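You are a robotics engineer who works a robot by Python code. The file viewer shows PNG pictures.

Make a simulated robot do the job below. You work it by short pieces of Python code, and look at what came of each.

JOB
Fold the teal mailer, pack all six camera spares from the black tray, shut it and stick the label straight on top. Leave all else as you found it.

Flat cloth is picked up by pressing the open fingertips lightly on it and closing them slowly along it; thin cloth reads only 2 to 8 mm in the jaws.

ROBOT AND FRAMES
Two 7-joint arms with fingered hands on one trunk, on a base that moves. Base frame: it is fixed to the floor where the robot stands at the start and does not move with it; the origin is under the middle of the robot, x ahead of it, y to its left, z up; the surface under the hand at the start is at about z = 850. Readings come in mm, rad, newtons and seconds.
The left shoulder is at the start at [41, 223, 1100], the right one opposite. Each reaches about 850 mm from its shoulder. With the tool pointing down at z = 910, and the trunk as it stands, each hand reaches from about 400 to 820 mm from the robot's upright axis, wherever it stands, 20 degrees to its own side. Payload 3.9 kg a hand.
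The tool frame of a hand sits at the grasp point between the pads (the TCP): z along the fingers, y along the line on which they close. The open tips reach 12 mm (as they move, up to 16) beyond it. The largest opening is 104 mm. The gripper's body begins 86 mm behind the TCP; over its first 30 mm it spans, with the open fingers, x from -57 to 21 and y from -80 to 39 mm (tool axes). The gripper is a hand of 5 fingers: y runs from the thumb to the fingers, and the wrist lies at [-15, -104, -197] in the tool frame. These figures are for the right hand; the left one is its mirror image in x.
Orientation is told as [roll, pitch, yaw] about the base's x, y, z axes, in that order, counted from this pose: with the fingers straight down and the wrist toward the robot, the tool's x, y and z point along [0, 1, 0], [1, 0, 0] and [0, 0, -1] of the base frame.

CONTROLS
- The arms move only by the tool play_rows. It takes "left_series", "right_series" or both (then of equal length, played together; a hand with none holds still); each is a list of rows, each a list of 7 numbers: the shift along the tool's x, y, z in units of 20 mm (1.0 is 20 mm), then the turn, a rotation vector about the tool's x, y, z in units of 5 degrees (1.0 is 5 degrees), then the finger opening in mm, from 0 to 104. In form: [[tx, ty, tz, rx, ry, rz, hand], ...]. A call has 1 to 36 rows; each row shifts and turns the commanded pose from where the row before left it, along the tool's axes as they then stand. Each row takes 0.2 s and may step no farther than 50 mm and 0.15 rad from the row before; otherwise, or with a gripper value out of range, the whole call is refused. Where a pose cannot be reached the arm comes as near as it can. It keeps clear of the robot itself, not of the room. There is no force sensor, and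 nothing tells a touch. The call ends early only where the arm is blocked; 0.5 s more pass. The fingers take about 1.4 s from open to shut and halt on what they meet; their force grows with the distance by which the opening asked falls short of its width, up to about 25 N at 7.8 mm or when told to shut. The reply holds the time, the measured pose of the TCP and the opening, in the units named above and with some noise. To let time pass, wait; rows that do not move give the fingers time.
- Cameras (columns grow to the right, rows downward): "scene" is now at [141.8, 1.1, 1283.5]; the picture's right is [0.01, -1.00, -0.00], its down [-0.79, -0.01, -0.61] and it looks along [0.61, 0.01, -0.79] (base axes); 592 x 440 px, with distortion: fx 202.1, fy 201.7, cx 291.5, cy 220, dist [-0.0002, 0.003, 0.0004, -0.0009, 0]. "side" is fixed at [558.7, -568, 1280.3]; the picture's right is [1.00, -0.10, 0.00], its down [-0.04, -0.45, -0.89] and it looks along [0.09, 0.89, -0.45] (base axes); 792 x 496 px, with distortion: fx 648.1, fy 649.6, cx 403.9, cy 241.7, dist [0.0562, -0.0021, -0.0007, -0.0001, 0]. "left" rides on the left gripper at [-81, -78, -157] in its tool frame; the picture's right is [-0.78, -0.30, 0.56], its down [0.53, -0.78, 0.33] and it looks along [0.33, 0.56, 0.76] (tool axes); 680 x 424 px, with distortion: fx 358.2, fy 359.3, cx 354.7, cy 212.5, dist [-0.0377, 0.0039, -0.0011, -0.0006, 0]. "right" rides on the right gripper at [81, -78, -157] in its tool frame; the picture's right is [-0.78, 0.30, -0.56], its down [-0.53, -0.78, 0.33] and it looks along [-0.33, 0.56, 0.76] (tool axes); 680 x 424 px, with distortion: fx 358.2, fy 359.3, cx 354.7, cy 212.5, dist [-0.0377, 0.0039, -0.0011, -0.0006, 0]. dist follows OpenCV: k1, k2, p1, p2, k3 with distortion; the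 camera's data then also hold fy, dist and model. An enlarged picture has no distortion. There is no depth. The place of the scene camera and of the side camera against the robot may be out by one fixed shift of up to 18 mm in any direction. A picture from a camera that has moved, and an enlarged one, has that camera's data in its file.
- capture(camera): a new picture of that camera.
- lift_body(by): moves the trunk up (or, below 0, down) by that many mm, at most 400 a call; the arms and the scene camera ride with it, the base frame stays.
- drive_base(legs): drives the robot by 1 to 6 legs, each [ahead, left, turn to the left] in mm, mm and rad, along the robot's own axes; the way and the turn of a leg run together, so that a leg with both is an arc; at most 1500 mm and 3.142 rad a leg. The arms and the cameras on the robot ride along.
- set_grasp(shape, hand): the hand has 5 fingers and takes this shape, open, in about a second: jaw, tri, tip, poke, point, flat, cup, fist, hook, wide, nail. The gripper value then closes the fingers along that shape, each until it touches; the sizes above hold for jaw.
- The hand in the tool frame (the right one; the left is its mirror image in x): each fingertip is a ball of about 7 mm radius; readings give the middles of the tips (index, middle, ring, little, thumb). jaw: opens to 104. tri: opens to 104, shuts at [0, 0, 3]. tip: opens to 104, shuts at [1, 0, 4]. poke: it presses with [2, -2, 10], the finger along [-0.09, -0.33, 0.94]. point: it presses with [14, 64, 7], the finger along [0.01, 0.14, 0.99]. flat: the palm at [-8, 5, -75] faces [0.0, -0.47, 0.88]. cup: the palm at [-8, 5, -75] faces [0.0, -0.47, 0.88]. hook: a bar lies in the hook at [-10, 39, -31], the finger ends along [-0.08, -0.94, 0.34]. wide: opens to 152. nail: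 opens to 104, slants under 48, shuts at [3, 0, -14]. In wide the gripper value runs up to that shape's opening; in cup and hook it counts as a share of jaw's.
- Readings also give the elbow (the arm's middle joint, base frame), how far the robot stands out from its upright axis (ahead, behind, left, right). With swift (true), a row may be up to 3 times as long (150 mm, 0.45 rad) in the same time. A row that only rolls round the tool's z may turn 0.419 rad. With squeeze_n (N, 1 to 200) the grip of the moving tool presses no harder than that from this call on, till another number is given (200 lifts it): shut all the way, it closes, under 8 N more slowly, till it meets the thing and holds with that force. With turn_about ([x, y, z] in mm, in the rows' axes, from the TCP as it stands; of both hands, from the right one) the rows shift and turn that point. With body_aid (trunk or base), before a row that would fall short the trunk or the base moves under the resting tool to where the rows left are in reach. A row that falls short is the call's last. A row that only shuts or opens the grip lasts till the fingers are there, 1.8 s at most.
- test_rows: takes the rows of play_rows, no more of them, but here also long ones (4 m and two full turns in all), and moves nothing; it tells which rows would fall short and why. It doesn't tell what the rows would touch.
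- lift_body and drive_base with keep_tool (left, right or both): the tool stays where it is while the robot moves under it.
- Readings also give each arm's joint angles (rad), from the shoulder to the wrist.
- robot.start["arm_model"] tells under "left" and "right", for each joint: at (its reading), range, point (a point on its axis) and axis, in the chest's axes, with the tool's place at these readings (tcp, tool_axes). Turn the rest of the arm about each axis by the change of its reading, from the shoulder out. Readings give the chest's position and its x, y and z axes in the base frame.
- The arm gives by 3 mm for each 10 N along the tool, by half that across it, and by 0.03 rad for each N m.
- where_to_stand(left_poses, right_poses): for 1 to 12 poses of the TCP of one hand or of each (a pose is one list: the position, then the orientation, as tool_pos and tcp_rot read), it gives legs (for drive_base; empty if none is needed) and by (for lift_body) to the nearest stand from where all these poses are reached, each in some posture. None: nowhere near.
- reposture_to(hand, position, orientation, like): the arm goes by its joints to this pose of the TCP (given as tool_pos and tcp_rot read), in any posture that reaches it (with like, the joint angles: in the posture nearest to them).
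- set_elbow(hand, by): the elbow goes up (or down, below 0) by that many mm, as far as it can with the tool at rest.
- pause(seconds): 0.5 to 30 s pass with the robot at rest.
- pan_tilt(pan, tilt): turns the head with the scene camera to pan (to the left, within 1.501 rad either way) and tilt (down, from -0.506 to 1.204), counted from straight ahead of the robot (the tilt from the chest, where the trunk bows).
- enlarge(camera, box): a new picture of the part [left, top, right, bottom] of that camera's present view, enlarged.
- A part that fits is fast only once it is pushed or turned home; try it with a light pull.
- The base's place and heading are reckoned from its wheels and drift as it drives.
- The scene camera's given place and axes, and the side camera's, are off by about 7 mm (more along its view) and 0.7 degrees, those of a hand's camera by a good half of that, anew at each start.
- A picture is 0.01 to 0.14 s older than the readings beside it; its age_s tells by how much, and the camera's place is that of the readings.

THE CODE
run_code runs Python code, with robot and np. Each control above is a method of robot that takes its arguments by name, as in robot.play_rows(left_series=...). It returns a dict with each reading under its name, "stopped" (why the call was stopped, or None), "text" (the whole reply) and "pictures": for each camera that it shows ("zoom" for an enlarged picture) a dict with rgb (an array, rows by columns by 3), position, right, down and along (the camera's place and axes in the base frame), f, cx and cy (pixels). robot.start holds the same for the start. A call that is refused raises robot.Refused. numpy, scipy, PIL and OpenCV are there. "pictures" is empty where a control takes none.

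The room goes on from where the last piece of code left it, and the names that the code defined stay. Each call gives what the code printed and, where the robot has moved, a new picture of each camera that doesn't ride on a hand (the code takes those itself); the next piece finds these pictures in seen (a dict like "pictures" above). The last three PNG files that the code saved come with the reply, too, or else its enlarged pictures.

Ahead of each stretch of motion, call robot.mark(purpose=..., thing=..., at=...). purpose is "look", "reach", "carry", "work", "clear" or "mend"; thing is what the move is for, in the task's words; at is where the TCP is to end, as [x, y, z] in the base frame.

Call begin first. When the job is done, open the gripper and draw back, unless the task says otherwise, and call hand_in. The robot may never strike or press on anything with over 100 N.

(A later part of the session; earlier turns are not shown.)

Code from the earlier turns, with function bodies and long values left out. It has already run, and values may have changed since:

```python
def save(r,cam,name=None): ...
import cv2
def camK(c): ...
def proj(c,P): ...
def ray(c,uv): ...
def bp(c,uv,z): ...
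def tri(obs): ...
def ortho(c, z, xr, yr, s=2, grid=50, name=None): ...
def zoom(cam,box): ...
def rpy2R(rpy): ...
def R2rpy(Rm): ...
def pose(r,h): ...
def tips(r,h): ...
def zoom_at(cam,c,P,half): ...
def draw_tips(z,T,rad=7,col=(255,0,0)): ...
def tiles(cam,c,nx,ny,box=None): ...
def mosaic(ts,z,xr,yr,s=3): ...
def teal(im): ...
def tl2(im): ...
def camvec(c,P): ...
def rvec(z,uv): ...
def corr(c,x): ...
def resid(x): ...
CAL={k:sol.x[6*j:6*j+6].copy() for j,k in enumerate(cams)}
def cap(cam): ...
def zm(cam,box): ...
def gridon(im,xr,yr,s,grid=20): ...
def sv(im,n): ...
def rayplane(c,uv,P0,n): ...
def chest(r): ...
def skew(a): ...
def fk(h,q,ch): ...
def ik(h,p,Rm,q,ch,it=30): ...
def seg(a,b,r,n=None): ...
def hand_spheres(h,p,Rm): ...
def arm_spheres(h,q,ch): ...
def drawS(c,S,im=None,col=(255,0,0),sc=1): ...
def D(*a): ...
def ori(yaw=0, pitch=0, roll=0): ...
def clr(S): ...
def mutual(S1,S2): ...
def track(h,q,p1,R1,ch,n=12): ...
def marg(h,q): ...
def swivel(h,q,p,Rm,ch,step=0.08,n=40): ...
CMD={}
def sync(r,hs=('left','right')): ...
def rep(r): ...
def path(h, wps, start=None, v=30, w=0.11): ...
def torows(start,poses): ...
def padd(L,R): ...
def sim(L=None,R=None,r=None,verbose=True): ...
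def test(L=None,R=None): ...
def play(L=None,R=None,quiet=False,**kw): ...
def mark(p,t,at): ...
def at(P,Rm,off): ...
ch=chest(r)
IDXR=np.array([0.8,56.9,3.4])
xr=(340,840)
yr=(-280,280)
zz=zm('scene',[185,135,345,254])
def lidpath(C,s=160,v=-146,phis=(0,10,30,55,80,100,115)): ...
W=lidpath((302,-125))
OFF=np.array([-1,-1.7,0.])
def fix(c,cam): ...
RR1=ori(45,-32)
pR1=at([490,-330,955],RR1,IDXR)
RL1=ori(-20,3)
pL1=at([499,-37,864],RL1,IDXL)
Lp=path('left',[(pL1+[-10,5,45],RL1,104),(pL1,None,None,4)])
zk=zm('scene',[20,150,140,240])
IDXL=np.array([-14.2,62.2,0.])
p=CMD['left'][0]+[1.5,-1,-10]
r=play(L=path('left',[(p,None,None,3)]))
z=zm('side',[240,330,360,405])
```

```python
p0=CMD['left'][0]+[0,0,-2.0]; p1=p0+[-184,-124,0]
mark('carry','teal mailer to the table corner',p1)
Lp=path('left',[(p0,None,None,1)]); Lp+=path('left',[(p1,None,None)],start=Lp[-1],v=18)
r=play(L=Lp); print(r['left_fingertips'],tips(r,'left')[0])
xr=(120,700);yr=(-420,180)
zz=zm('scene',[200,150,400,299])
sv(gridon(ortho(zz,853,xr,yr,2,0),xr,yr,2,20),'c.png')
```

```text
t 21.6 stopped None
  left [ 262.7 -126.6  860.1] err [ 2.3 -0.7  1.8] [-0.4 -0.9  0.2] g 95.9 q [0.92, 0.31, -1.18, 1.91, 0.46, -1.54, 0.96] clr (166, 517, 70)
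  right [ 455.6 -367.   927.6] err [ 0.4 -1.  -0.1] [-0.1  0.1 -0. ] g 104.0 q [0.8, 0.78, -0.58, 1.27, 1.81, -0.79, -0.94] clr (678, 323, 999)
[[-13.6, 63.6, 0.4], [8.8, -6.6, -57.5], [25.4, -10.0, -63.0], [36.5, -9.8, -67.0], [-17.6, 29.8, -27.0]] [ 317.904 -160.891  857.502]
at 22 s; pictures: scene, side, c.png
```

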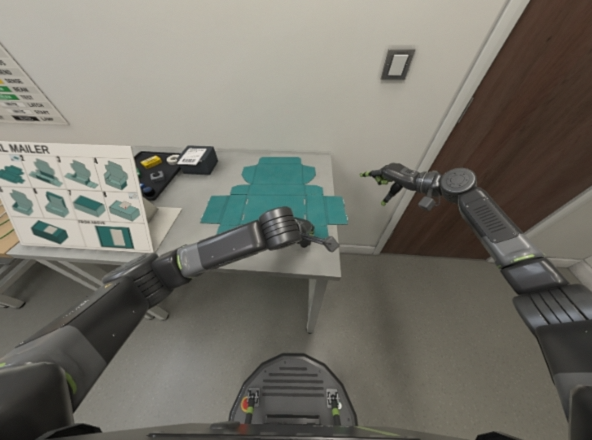

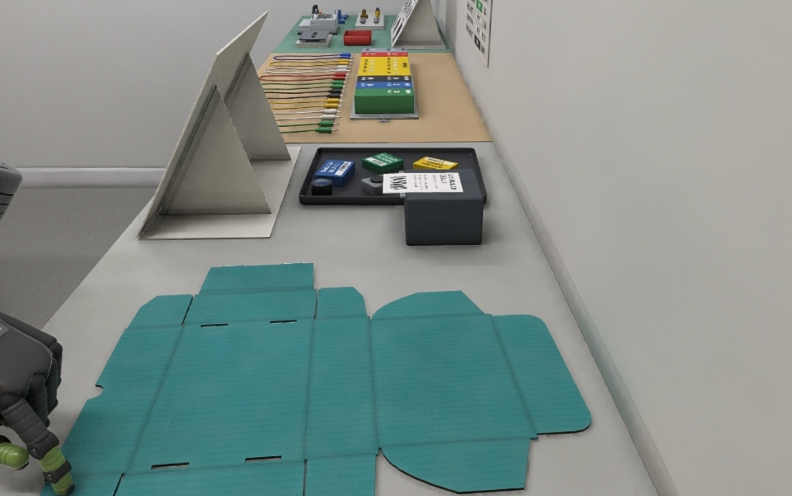

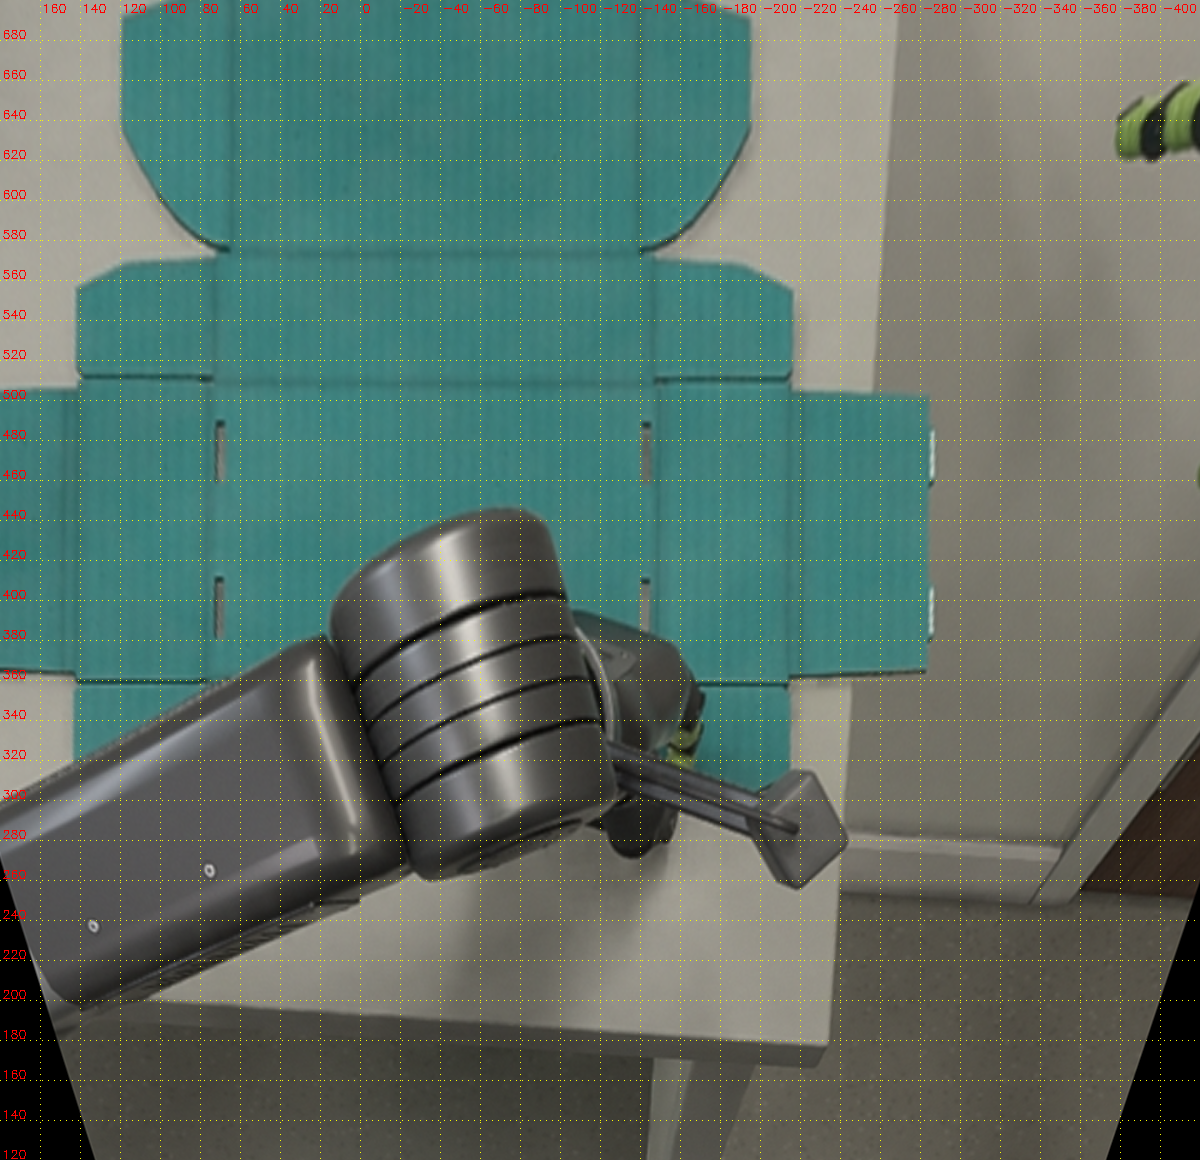

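```python
RL1=ori(-20,-13); pa=at([447,-70,856.8],RL1,IDXL)
mark('mend','teal mailer',pa)
c=CMD['left'][0]
Lp=path('left',[(c+[10,8,22],None,None,2),(pa+[-12,-8,24],RL1,None),(pa,None,None,3)])
sim(L=Lp)
r=play(L=Lp); print(r['left_fingertips'][0],tips(r,'left')[0])
z0=cap('side')
pb=pa+np.array([-133,-89,0])*0.3
mark('carry','teal mailer to the table corner',pa+[-133,-89,0])
r=play(L=path('left',[(pb,None,None)],v=12)); print(r['left_fingertips'][0],tips(r,'left')[0])
xr=(200,800);yr=(-320,280)
sv(gridon(ortho(cap('side'),853,xr,yr,2,0),xr,yr,2,20),'c.png')
```

```text
sim rows 10 card,wall,table,jointmargin,err {'left': [147.0, 409.0, 53.0, 0.43, 0.1], 'right': [678.0, 323.0, 999.0, 1.06, 0.0]} mutual 223
t 24.1 stopped None
  left [394.7 -36.3 843.3] err [-0.2 -0.4  0.5] [-0.3 -0.3 -0.3] g 0.3 q [0.88, 0.52, -1.08, 1.68, 0.4, -1.0, 0.75] clr (148, 410, 54)
  right [ 454.6 -366.2  927.2] err [-0.6 -0.2 -0.5] [-0.1  0.1 -0. ] g 104.0 q [0.8, 0.78, -0.57, 1.27, 1.81, -0.79, -0.94] clr (678, 324, 999)
[-13.6, 63.6, 0.4] [448.142 -70.484 857.636]
t 25.7 stopped None
  left [355.  -64.1 843.3] err [-0.  -1.5  0.5] [-0.3 -0.5  0.1] g 0.3 q [0.83, 0.49, -1.11, 1.81, 0.29, -1.1, 0.86] clr (167, 450, 55)
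  right [ 455.  -366.3  927.3] err [-0.2 -0.3 -0.4] [-0.1  0.1 -0. ] g 104.0 q [0.8, 0.78, -0.57, 1.27, 1.81, -0.79, -0.94] clr (678, 325, 999)
[-13.6, 63.6, 0.4] [408.642 -97.896 857.808]
at 26 s; pictures: scene, side, c.png
```

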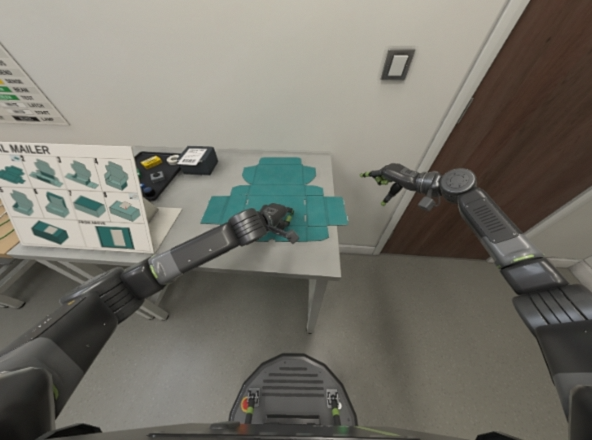

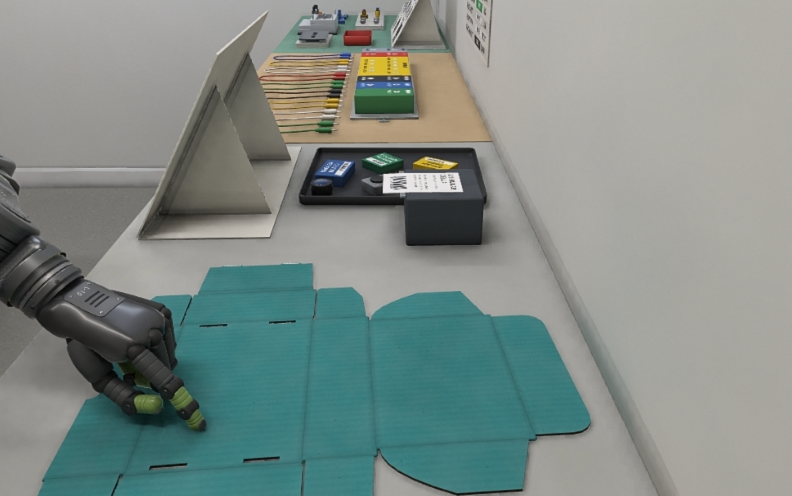

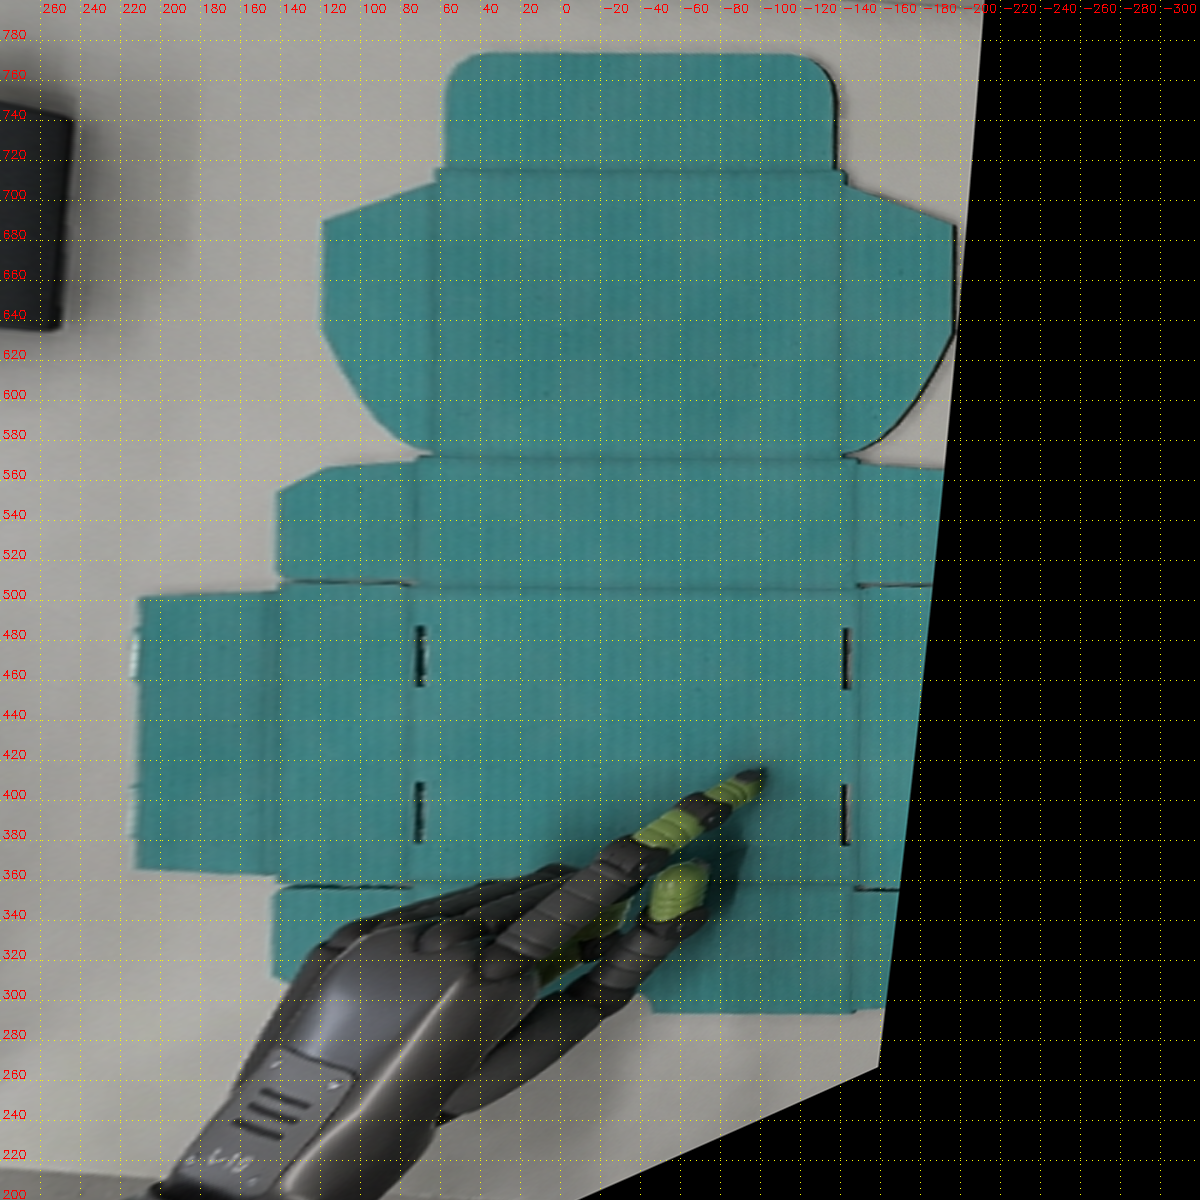

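```python
p0=CMD['left'][0]+[0,0,-4]
mark('carry','teal mailer to the table corner',p0+[-131,-89,0])
r=play(L=path('left',[(p0,None,None,2)])); print(r['left_fingertips'][0],tips(r,'left')[0])
pb=p0+np.array([-131,-89,0])*0.2
r=play(L=path('left',[(pb,None,None)],v=10)); print(r['left_fingertips'][0],tips(r,'left')[0])
xr=(200,800);yr=(-320,280)
sv(gridon(ortho(cap('side'),853,xr,yr,2,0),xr,yr,2,20),'c.png')
```

```text
t 26.6 stopped None
  left [356.  -63.  841.2] err [ 1.  -0.4  2.4] [-0.7 -0.9  0.2] g 96.1 q [0.83, 0.49, -1.11, 1.8, 0.28, -1.09, 0.86] clr (167, 449, 54)
  right [ 454.9 -366.1  927. ] err [-0.3 -0.1 -0.7] [-0.   0.1  0. ] g 104.0 q [0.8, 0.78, -0.57, 1.27, 1.81, -0.79, -0.94] clr (679, 325, 999)
[-14.0, 63.0, -1.6] [408.435 -96.645 858.115]
t 27.9 stopped None
  left [330.3 -80.4 841.9] err [1.5 0.  3.1] [-0.5 -1.   0.4] g 0.0 q [0.79, 0.46, -1.12, 1.87, 0.22, -1.16, 0.9] clr (173, 474, 54)
  right [ 454.9 -366.1  927.1] err [-0.3 -0.1 -0.6] [-0.1  0.1 -0. ] g 104.0 q [0.8, 0.78, -0.57, 1.27, 1.81, -0.79, -0.94] clr (678, 325, 999)
[-13.2, 64.6, 0.1] [ 384.899 -113.848  857.636]
at 28 s; pictures: scene, side, c.png
```

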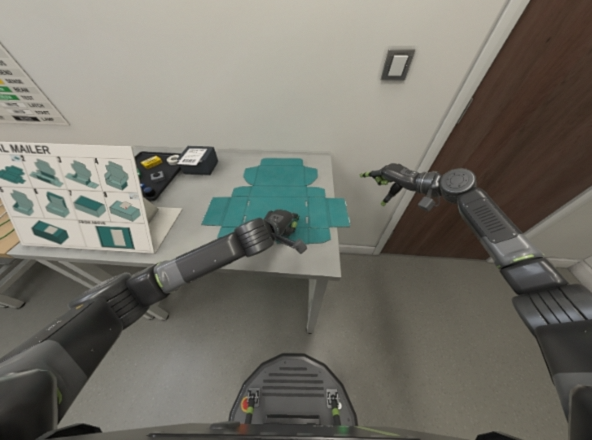

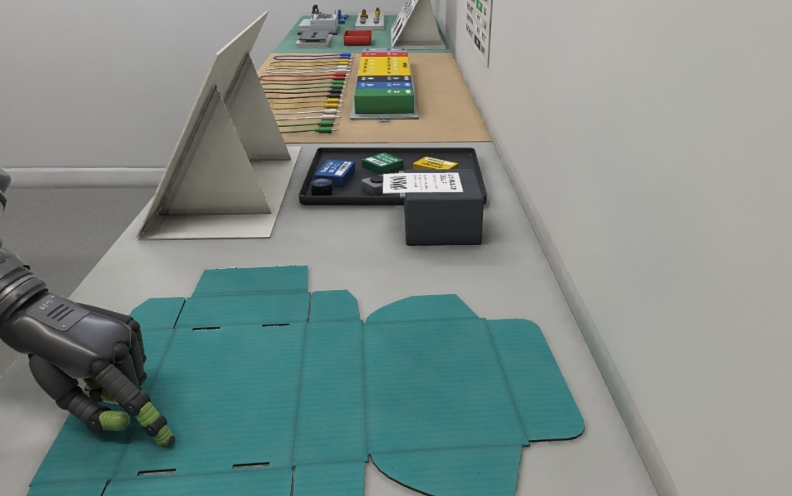

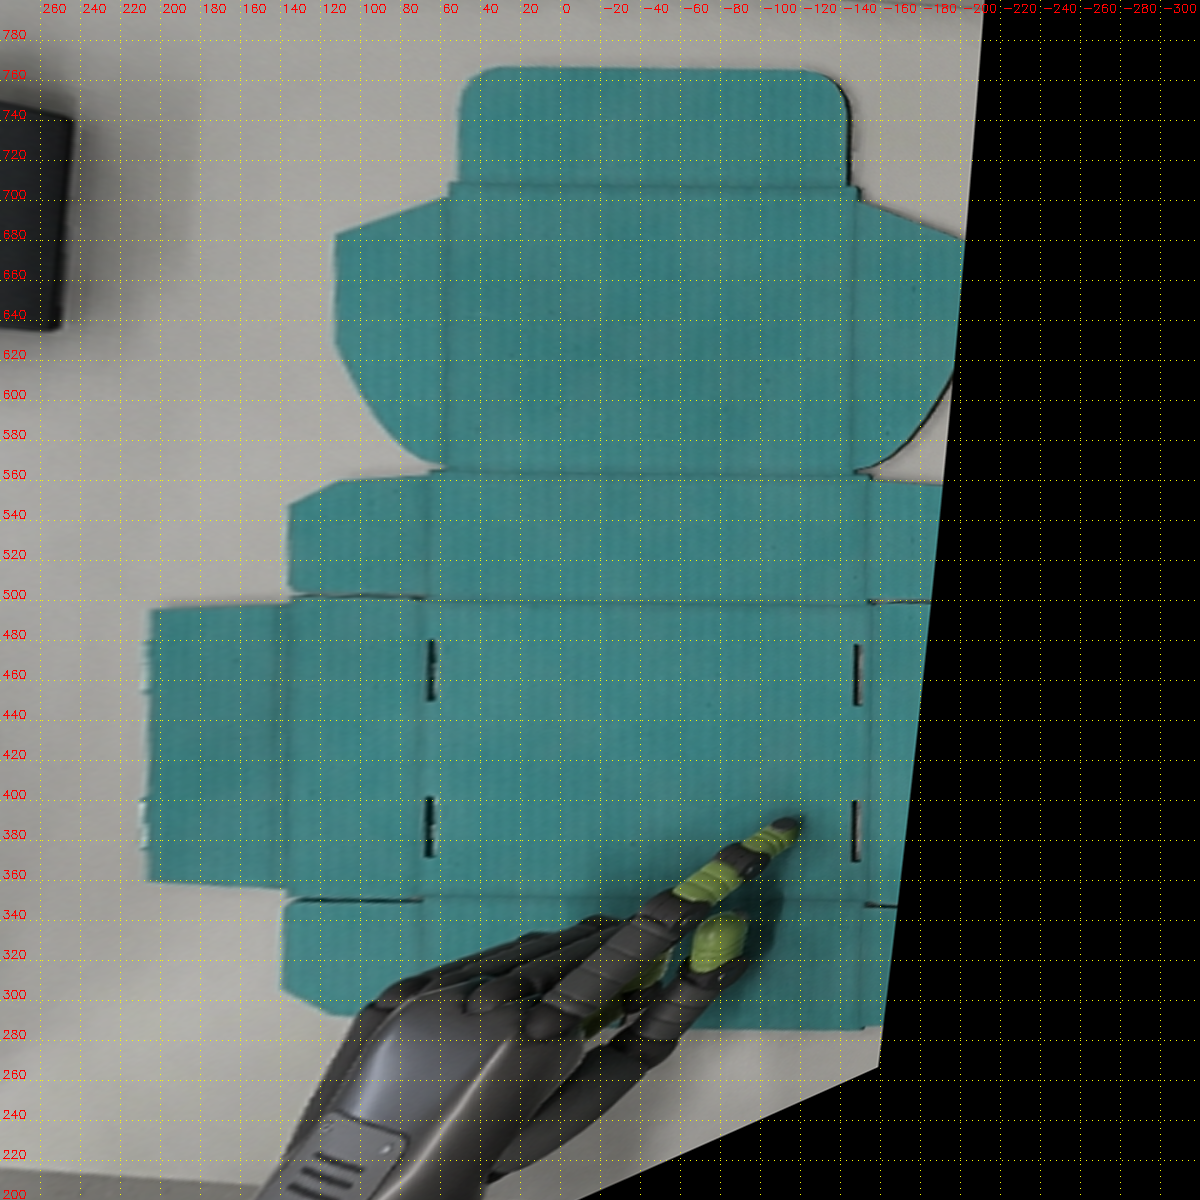

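```python
IDXL=np.array([-13.8,63,0.])
RL2=ori(-80,3); pa=at([428,-5,855],RL2,IDXL)
RR2=ori(0,-15); pr=np.array([298,-88,882.])
mark('reach','front wall of the teal mailer',pr)
c=CMD['left'][0]
Lp=path('left',[(c+[3,6,25],None,None,2),(pa+[0,0,25],RL2,None),(pa,None,None,3)])
c=CMD['right'][0]
Rp=path('right',[([330,-230,935],ori(25,-22),70,7),(pr,RR2,44,7)])
q=sim(L=Lp,R=Rp); test(L=Lp,R=Rp)
r=play(L=Lp,R=Rp); print(r['left_fingertips'][0],tips(r,'left')[0]); print(r['right_fingertips'],tips(r,'right')[[0,4]])
z=zoom_at('side',cap('side'),pr,90); z=fix(z,'side')
sv(draw_tips(z,tips(r,'right')),'a.png')
z=fix(zoom_at('right',cap('right'),pr,130),'right'); sv(draw_tips(z,tips(r,'right')),'b.png')
```

```text
sim rows 17 card,wall,table,jointmargin,err {'left': [76.0, 342.0, 60.0, 0.62, 0.1], 'right': [325.0, 340.0, 91.0, 0.36, 0.0]} mutual 150
every row is in reach
left fingertips at the last pose, as now bent (base frame): [[429.0, -6.0, 854.0], [439.0, 64.0, 915.0], [454.0, 70.0, 921.0], [466.0, 72.0, 925.0], [418.0, 25.0, 883.0]]
right fingertips at the last pose, as now bent (base frame): [[354.0, -88.0, 895.0], [283.0, -97.0, 927.0], [277.0, -113.0, 934.0], [274.0, -124.0, 940.0], [240.0, -88.0, 865.0]]
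t 32.6 stopped None
  left [430.5  60.5 860.6] err [-0.2  1.1  2.3] [-0.8 -0.1  0.1] g 0.0 q [1.23, 0.43, -1.08, 0.86, 1.64, -1.29, -1.12] clr (75, 345, 71)
  right [297.4 -86.8 881.8] err [-0.6  1.2 -0.2] [ 0.  -0.1  0.1] g 42.9 q [0.64, 0.15, -0.98, 1.94, -0.18, -1.65, 0.97] clr (328, 517, 93)
[-14.6, 62.8, -0.1] [427.165  -3.848 858.314]
[[1.5, 28.8, -14.0], [-9.4, -3.7, -46.8], [-25.3, -7.7, -55.4], [-36.9, -8.3, -61.2], [1.4, -30.3, -14.9]] [[321.568 -85.276 902.806]
 [264.267 -85.433 888.31 ]]
at 33 s; pictures: scene, side, a.png, b.png
```

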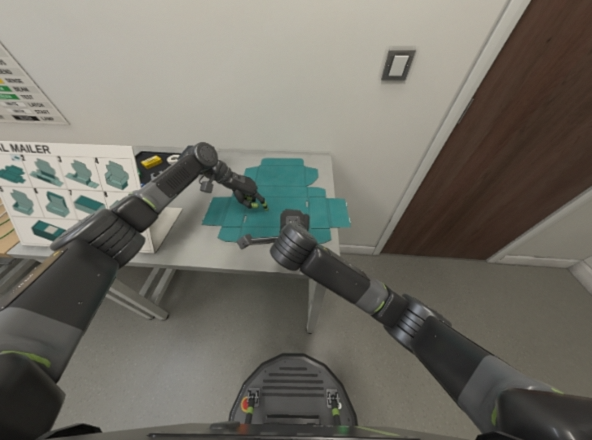

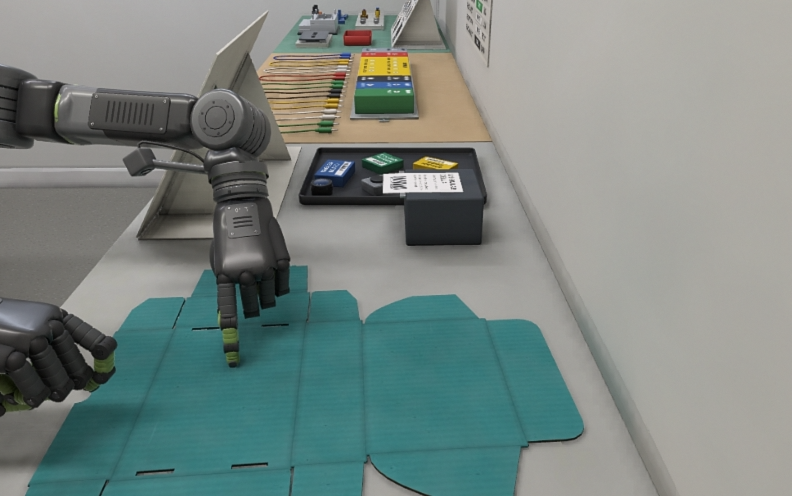

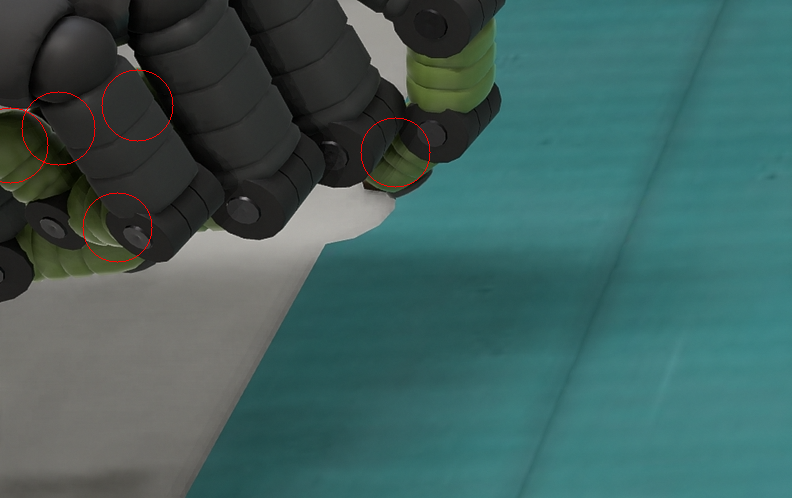

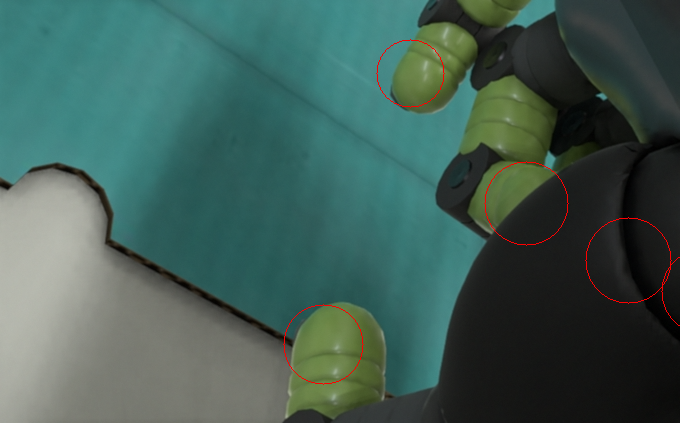

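```python
z=zm('side',[0,340,132,423]); pR,RR=pose(r,'right')
im=draw_tips(z,tips(r,'right')[[0,4]])
th=np.array(r['right_fingertips'][4]); ix=np.array(r['right_fingertips'][0])
for a in (20,30,40,50,60,70):
    for t0,sg,Ld in ((th,1,25),(ix,-1,19)):
        P=pR+RR@(t0-Ld*np.array([0,sg*np.sin(np.radians(a)),np.cos(np.radians(a))])); u=proj(z,P)[0]
        cv2.circle(im,(int(u[0]),int(u[1])),2,(255,255,0),-1); cv2.putText(im,str(a),(int(u[0])+3,int(u[1])),0,0.35,(255,255,0))
sv(cv2.resize(im,None,fx=1.6,fy=1.6),'a.png')
z=zm('right',[180,150,540,374]); im=draw_tips(z,tips(r,'right')[[0,4]])
for a in (20,30,40,50,60,70):
    for t0,sg,Ld in ((th,1,25),(ix,-1,19)):
        P=pR+RR@(t0-Ld*np.array([0,sg*np.sin(np.radians(a)),np.cos(np.radians(a))])); u=proj(z,P)[0]
        cv2.circle(im,(int(u[0]),int(u[1])),2,(255,255,0),-1); cv2.putText(im,str(a),(int(u[0])+3,int(u[1])),0,0.35,(255,255,0))
sv(cv2.resize(im,None,fx=1.6,fy=1.6),'b.png')
xr=(240,420);yr=(-130,50)
sv(gridon(ortho(cap('right'),852.8,xr,yr,4,0),xr,yr,4,10),'c.png')
```

```text
at 33 s; pictures: a.png, b.png, c.png
```

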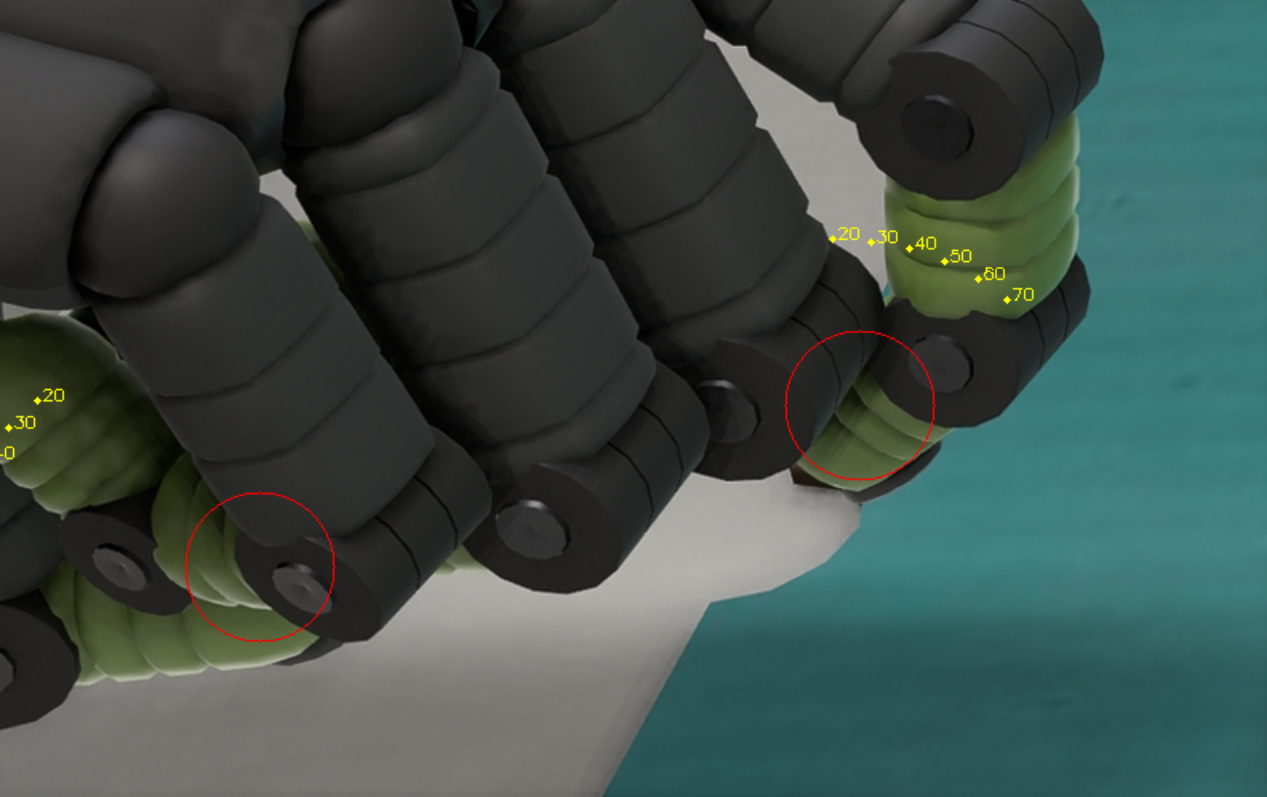

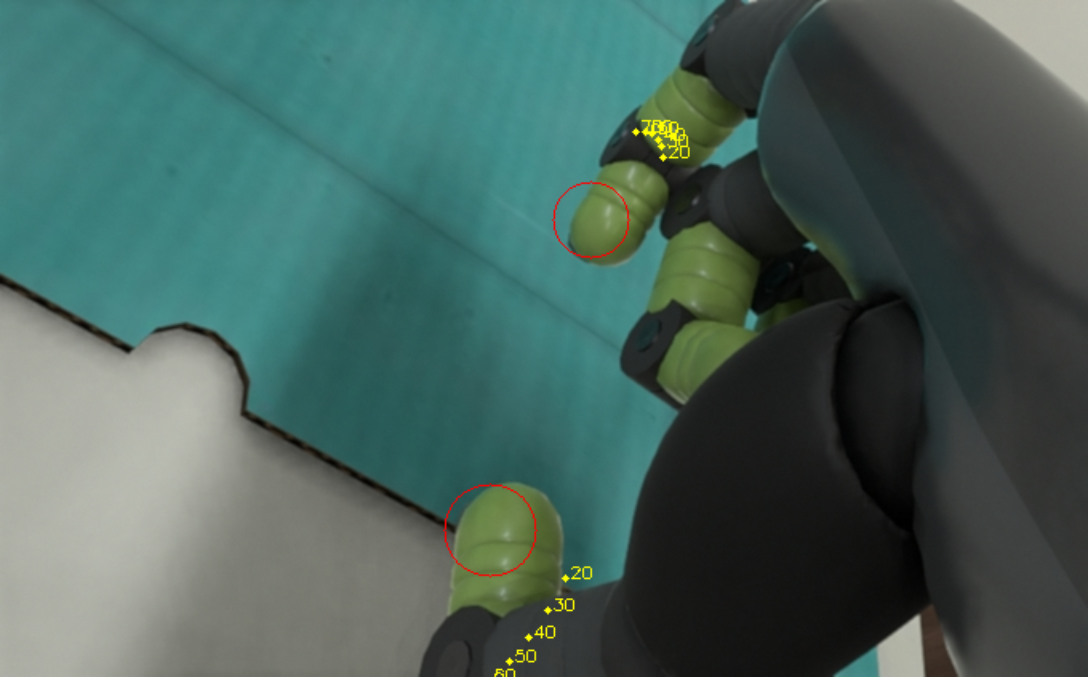

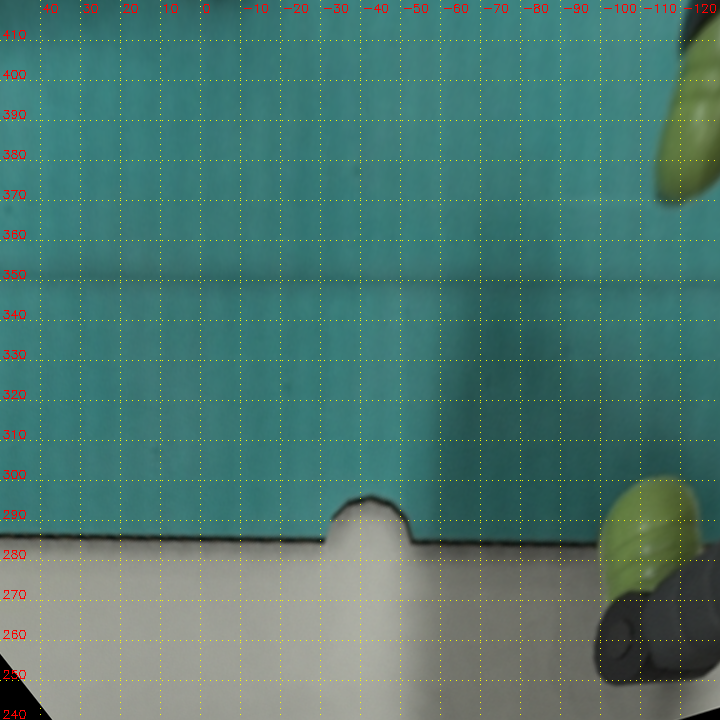

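```python
zs_=zm('side',[0,340,132,423]); zr_=zm('right',[180,150,540,374])
def shifted(c,d): e=dict(c); e['position']=c['position']+np.array(d,float); return e
def totool(X): return RR.T@(X-pR)
X,e=tri([(shifted(zs_,[0,7.5,0]),np.array([-5,668])/1.6),(shifted(zr_,[0,-7.5,0]),np.array([452,655])/1.6)]); print('thumb IP',X,e,totool(X))
X,e=tri([(shifted(zs_,[0,6.5,0]),np.array([942,364])/1.6),(shifted(zr_,[0,-6.5,0]),np.array([622,128])/1.6)]); print('index DIP',X,e,totool(X))
X,e=tri([(shifted(zs_,[0,7,0]),np.array([938,127])/1.6),(shifted(zr_,[0,-7,0]),np.array([700,45])/1.6)]); print('index PIP',X,e,totool(X))
X,e=tri([(shifted(zs_,[0,7,0]),np.array([728,412])/1.6),(shifted(zr_,[0,-7,0]),np.array([686,203])/1.6)]); print('mid PIP',X,e,totool(X))
for nm,uv,y in (('thumbnail',(340,645),-86),('thumbnail rear',(280,663),-86),('idx nail end',(862,500),-86),('idx nail rear',(938,450),-86),('thumb under',(100,682),-86),('IP bottom',(10,728),-86)):
    X=rayplane(zs_,np.array(uv)/1.6,[0,y,0],[0,1,0])[0]; print(nm,X.round(1),totool(X).round(1))
for nm,uv,y in (('ring PIP',(532,530),-120),('little PIP',(302,588),-134),('little DIP',(120,565),-131)):
    X=rayplane(zs_,np.array(uv)/1.6,[0,y,0],[0,1,0])[0]; print(nm,X.round(1),totool(X).round(1))
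```

```text
thumb IP [245.165 -90.388 888.003] [0.8, 0.8] [ -3.536 -48.829 -19.57 ]
index DIP [334.361 -88.074 914.115] [0.2, 0.2] [ -1.311  44.09  -21.595]
index PIP [336.916 -85.518 937.054] [1.5, 1.5] [  1.243  52.523 -43.08 ]
mid PIP [ 320.436 -100.313  919.214] [0.4, 0.4] [-13.536  31.958 -30.142]
thumbnail [269.5 -86.  879. ] [  0.8 -27.7  -4.5]
thumbnail rear [263.6 -86.  877.3] [  0.8 -33.8  -4.4]
idx nail end [319.8 -86.  892.3] [ 0.8 24.4 -4.3]
idx nail rear [327.8 -86.  897.6] [ 0.8 33.4 -7.3]
thumb under [247.2 -86.  876.4] [  0.9 -49.9  -7.8]
IP bottom [237.8 -86.  871.6] [  0.9 -60.2  -5.6]
ring PIP [ 308.3 -120.   917.8] [-33.2  19.9 -32. ]
little PIP [ 296.2 -134.   924.2] [-47.2   9.8 -41.3]
little DIP [ 280.5 -131.   925.4] [-44.2  -5.  -46.5]
at 33 s; pictures: 109_zoom.png, 110_zoom.png
```

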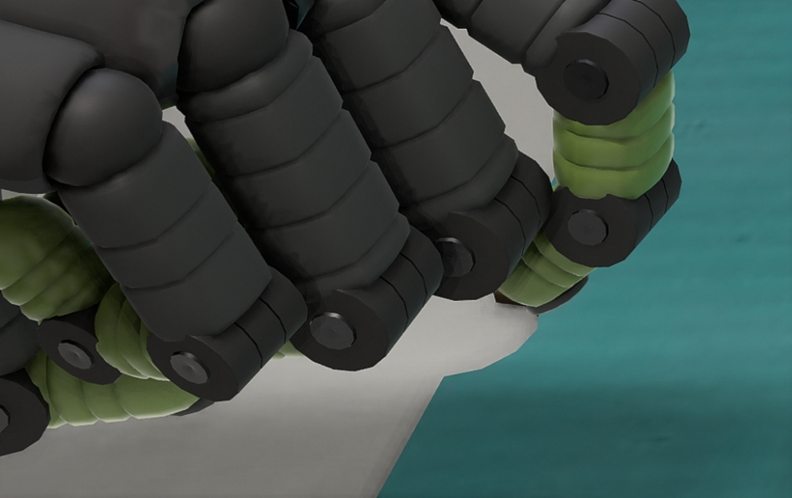

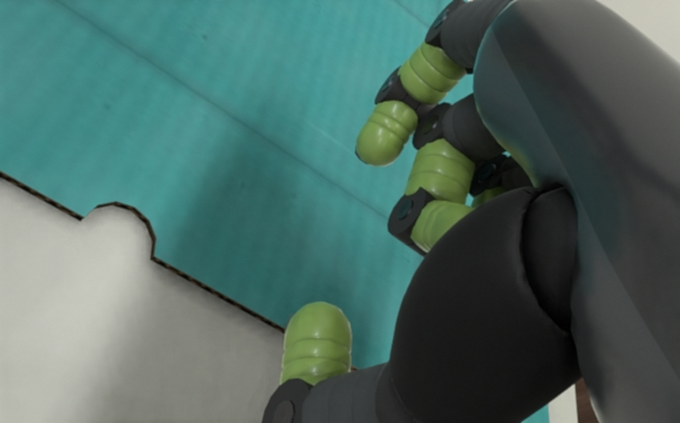

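```python
NL=np.array([0,-27.5,-4.5]); RR2=ori(0,-7)
CMD['right'][0]=CMD['right'][0]+[-0.4,0.8,-0.2]
p1=at([274,-88,849.2],RR2,NL); p2=at([287,-88,849.2],RR2,NL)
mark('work','front wall of the teal mailer',p2)
r=play(R=path('right',[(p1+[0,0,5],RR2,44,3),(p1,None,None,2)]),squeeze_n=200); print(r['right_fingertips'][4])
z=zm('side',[0,390,132,473]); sv(z['rgb'],'a.png')
r=play(R=path('right',[(p2,None,None,4)])); print(r['right_fingertips'][4])
z=zm('side',[0,390,132,473]); sv(z['rgb'],'b.png')
z=zm('right',[200,230,440,380]); sv(z['rgb'],'c.png')
```

```text
t 33.9 stopped None
  left [430.5  60.2 860.5] err [-0.2  0.8  2.2] [-0.8 -0.1  0. ] g 96.1 q [1.23, 0.43, -1.08, 0.86, 1.64, -1.29, -1.12] clr (75, 345, 71)
  right [302.2 -90.1 849.6] err [ 0.4 -2.1  1.5] [-0.1 -0.   0. ] g 42.9 q [0.63, 0.13, -0.93, 1.84, -0.07, -1.63, 0.93] clr (317, 502, 61)
[1.4, -30.3, -14.9]
t 35.1 stopped None
  left [431.   60.3 860.5] err [0.3 0.9 2.2] [-0.8 -0.1  0.2] g 0.0 q [1.23, 0.43, -1.08, 0.86, 1.64, -1.29, -1.12] clr (75, 344, 71)
  right [315.2 -89.7 848.9] err [ 0.4 -1.7  0.8] [-0.2 -0.   0. ] g 44.2 q [0.66, 0.13, -0.93, 1.79, -0.04, -1.6, 0.93] clr (312, 489, 59)
[1.4, -30.3, -14.9]
at 35 s; pictures: scene, side, a.png, b.png, c.png
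```

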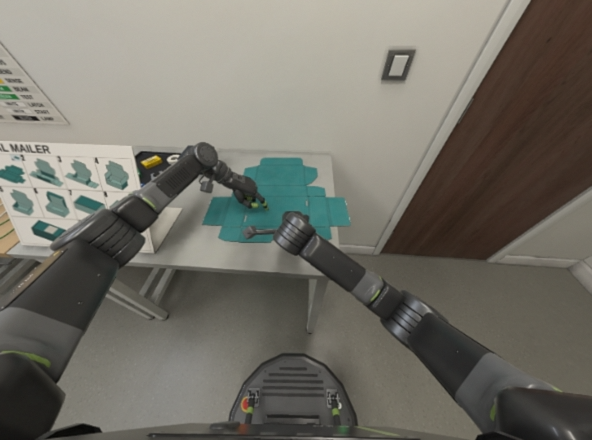

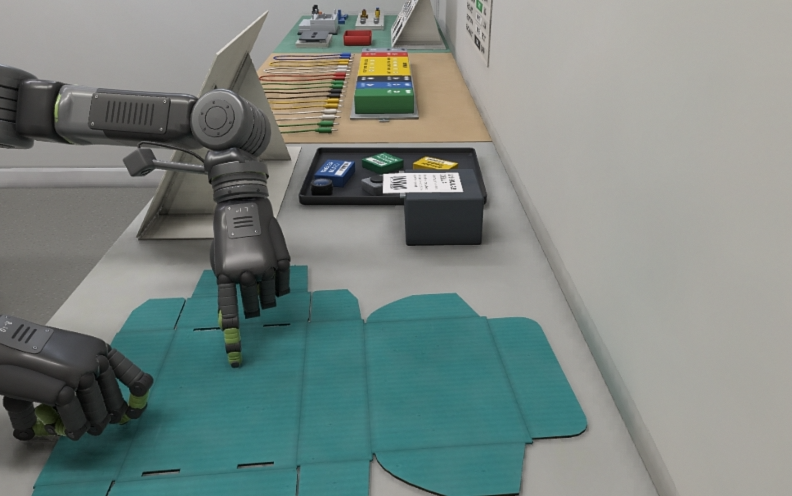

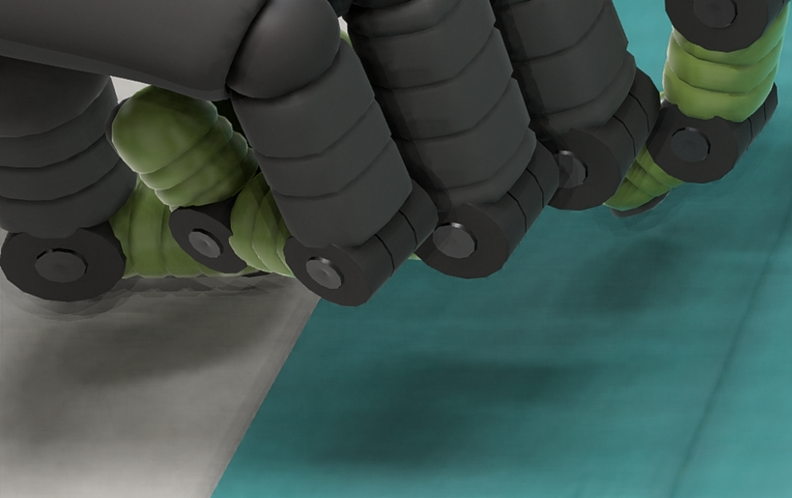

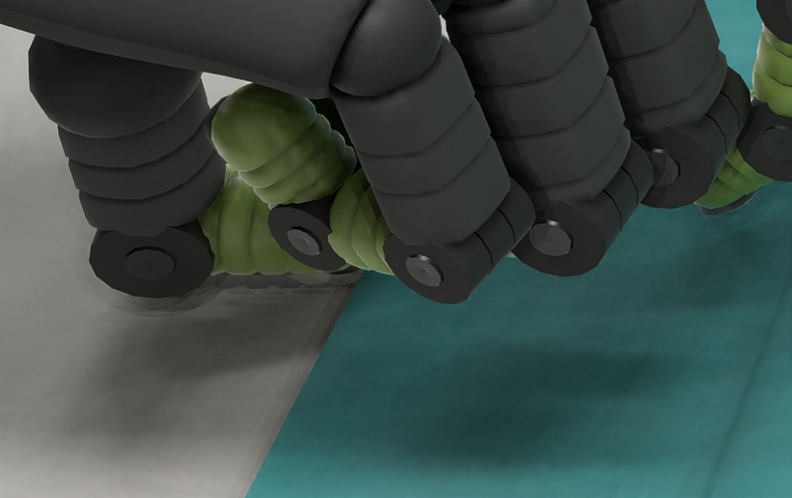

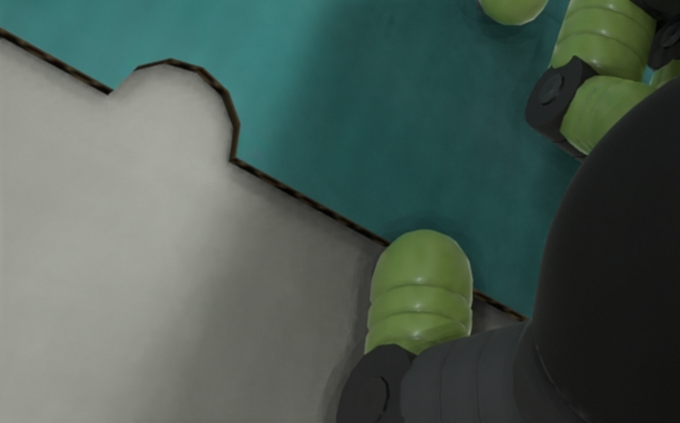

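```python
pl=CMD['left'][0]+[0,0,-3]
p3=at([288.5,-88,853],RR2,NL); p4=at([291,-88,864],RR2,NL)
mark('work','front wall of the teal mailer',p4)
r=play(L=path('left',[(pl,None,None,1)]),R=[CMD['right']]+path('right',[(p3,None,None,2),(p4,None,None,3)])); print(r['left_fingertips'][0],r['right_fingertips'][4])
z=zm('side',[0,360,200,486]); sv(z['rgb'],'b.png')
z=zm('right',[160,200,480,400]); sv(z['rgb'],'c.png')
```

```text
t 36.9 stopped None
  left [432.5  59.  859.3] err [ 1.8 -0.4  4. ] [-1.3 -0.4  0.6] g 0.0 q [1.22, 0.43, -1.07, 0.87, 1.64, -1.28, -1.12] clr (73, 342, 70)
  right [320.1 -88.  863.6] err [1.3 0.  0.7] [-0.1 -0.  -0. ] g 43.8 q [0.69, 0.12, -0.92, 1.8, -0.03, -1.63, 0.92] clr (312, 482, 75)
[-13.4, 64.2, -1.0] [1.4, -30.3, -14.9]
at 37 s; pictures: scene, side, b.png, c.png
```

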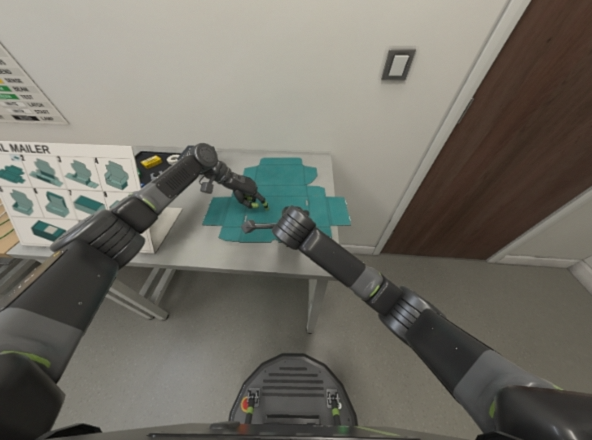

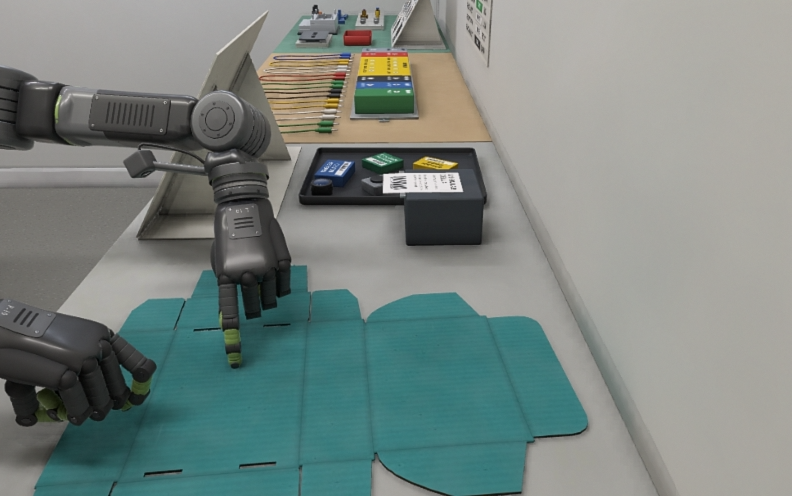

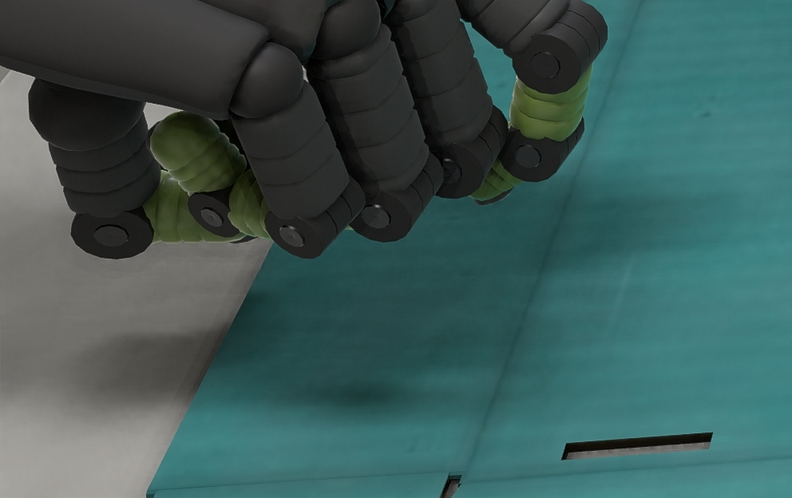

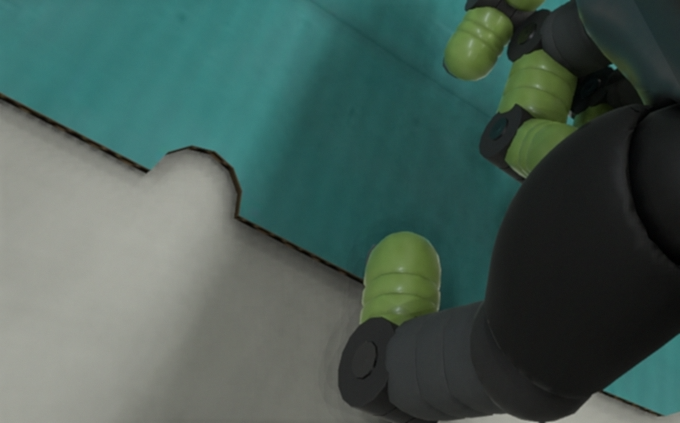

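```python
xr=(240,420);yr=(-130,50)
sv(gridon(ortho(cap('right'),852.7,xr,yr,4,0),xr,yr,4,10),'c.png')
p1=at([277,-88,846.3],RR2,NL)
mark('mend','front wall of the teal mailer',p1)
r=play(R=path('right',[(p1+[1,0,9],RR2,44,2),(p1,None,None,3)])); print(r['right_fingertips'][4])
z=zm('side',[0,390,132,473]); sv(z['rgb'],'a.png')
```

```text
t 38.3 stopped None
  left [431.6  59.4 859.9] err [0.9 0.  4.6] [-1.3 -0.4  0.6] g 0.0 q [1.22, 0.43, -1.07, 0.87, 1.64, -1.28, -1.12] clr (73, 342, 70)
  right [305.8 -89.7 846.6] err [ 1.  -1.7  1.4] [-0.1 -0.1 -0. ] g 43.8 q [0.64, 0.13, -0.94, 1.82, -0.06, -1.62, 0.94] clr (315, 497, 58)
[1.4, -30.3, -14.9]
at 38 s; pictures: scene, side, c.png, a.png
```

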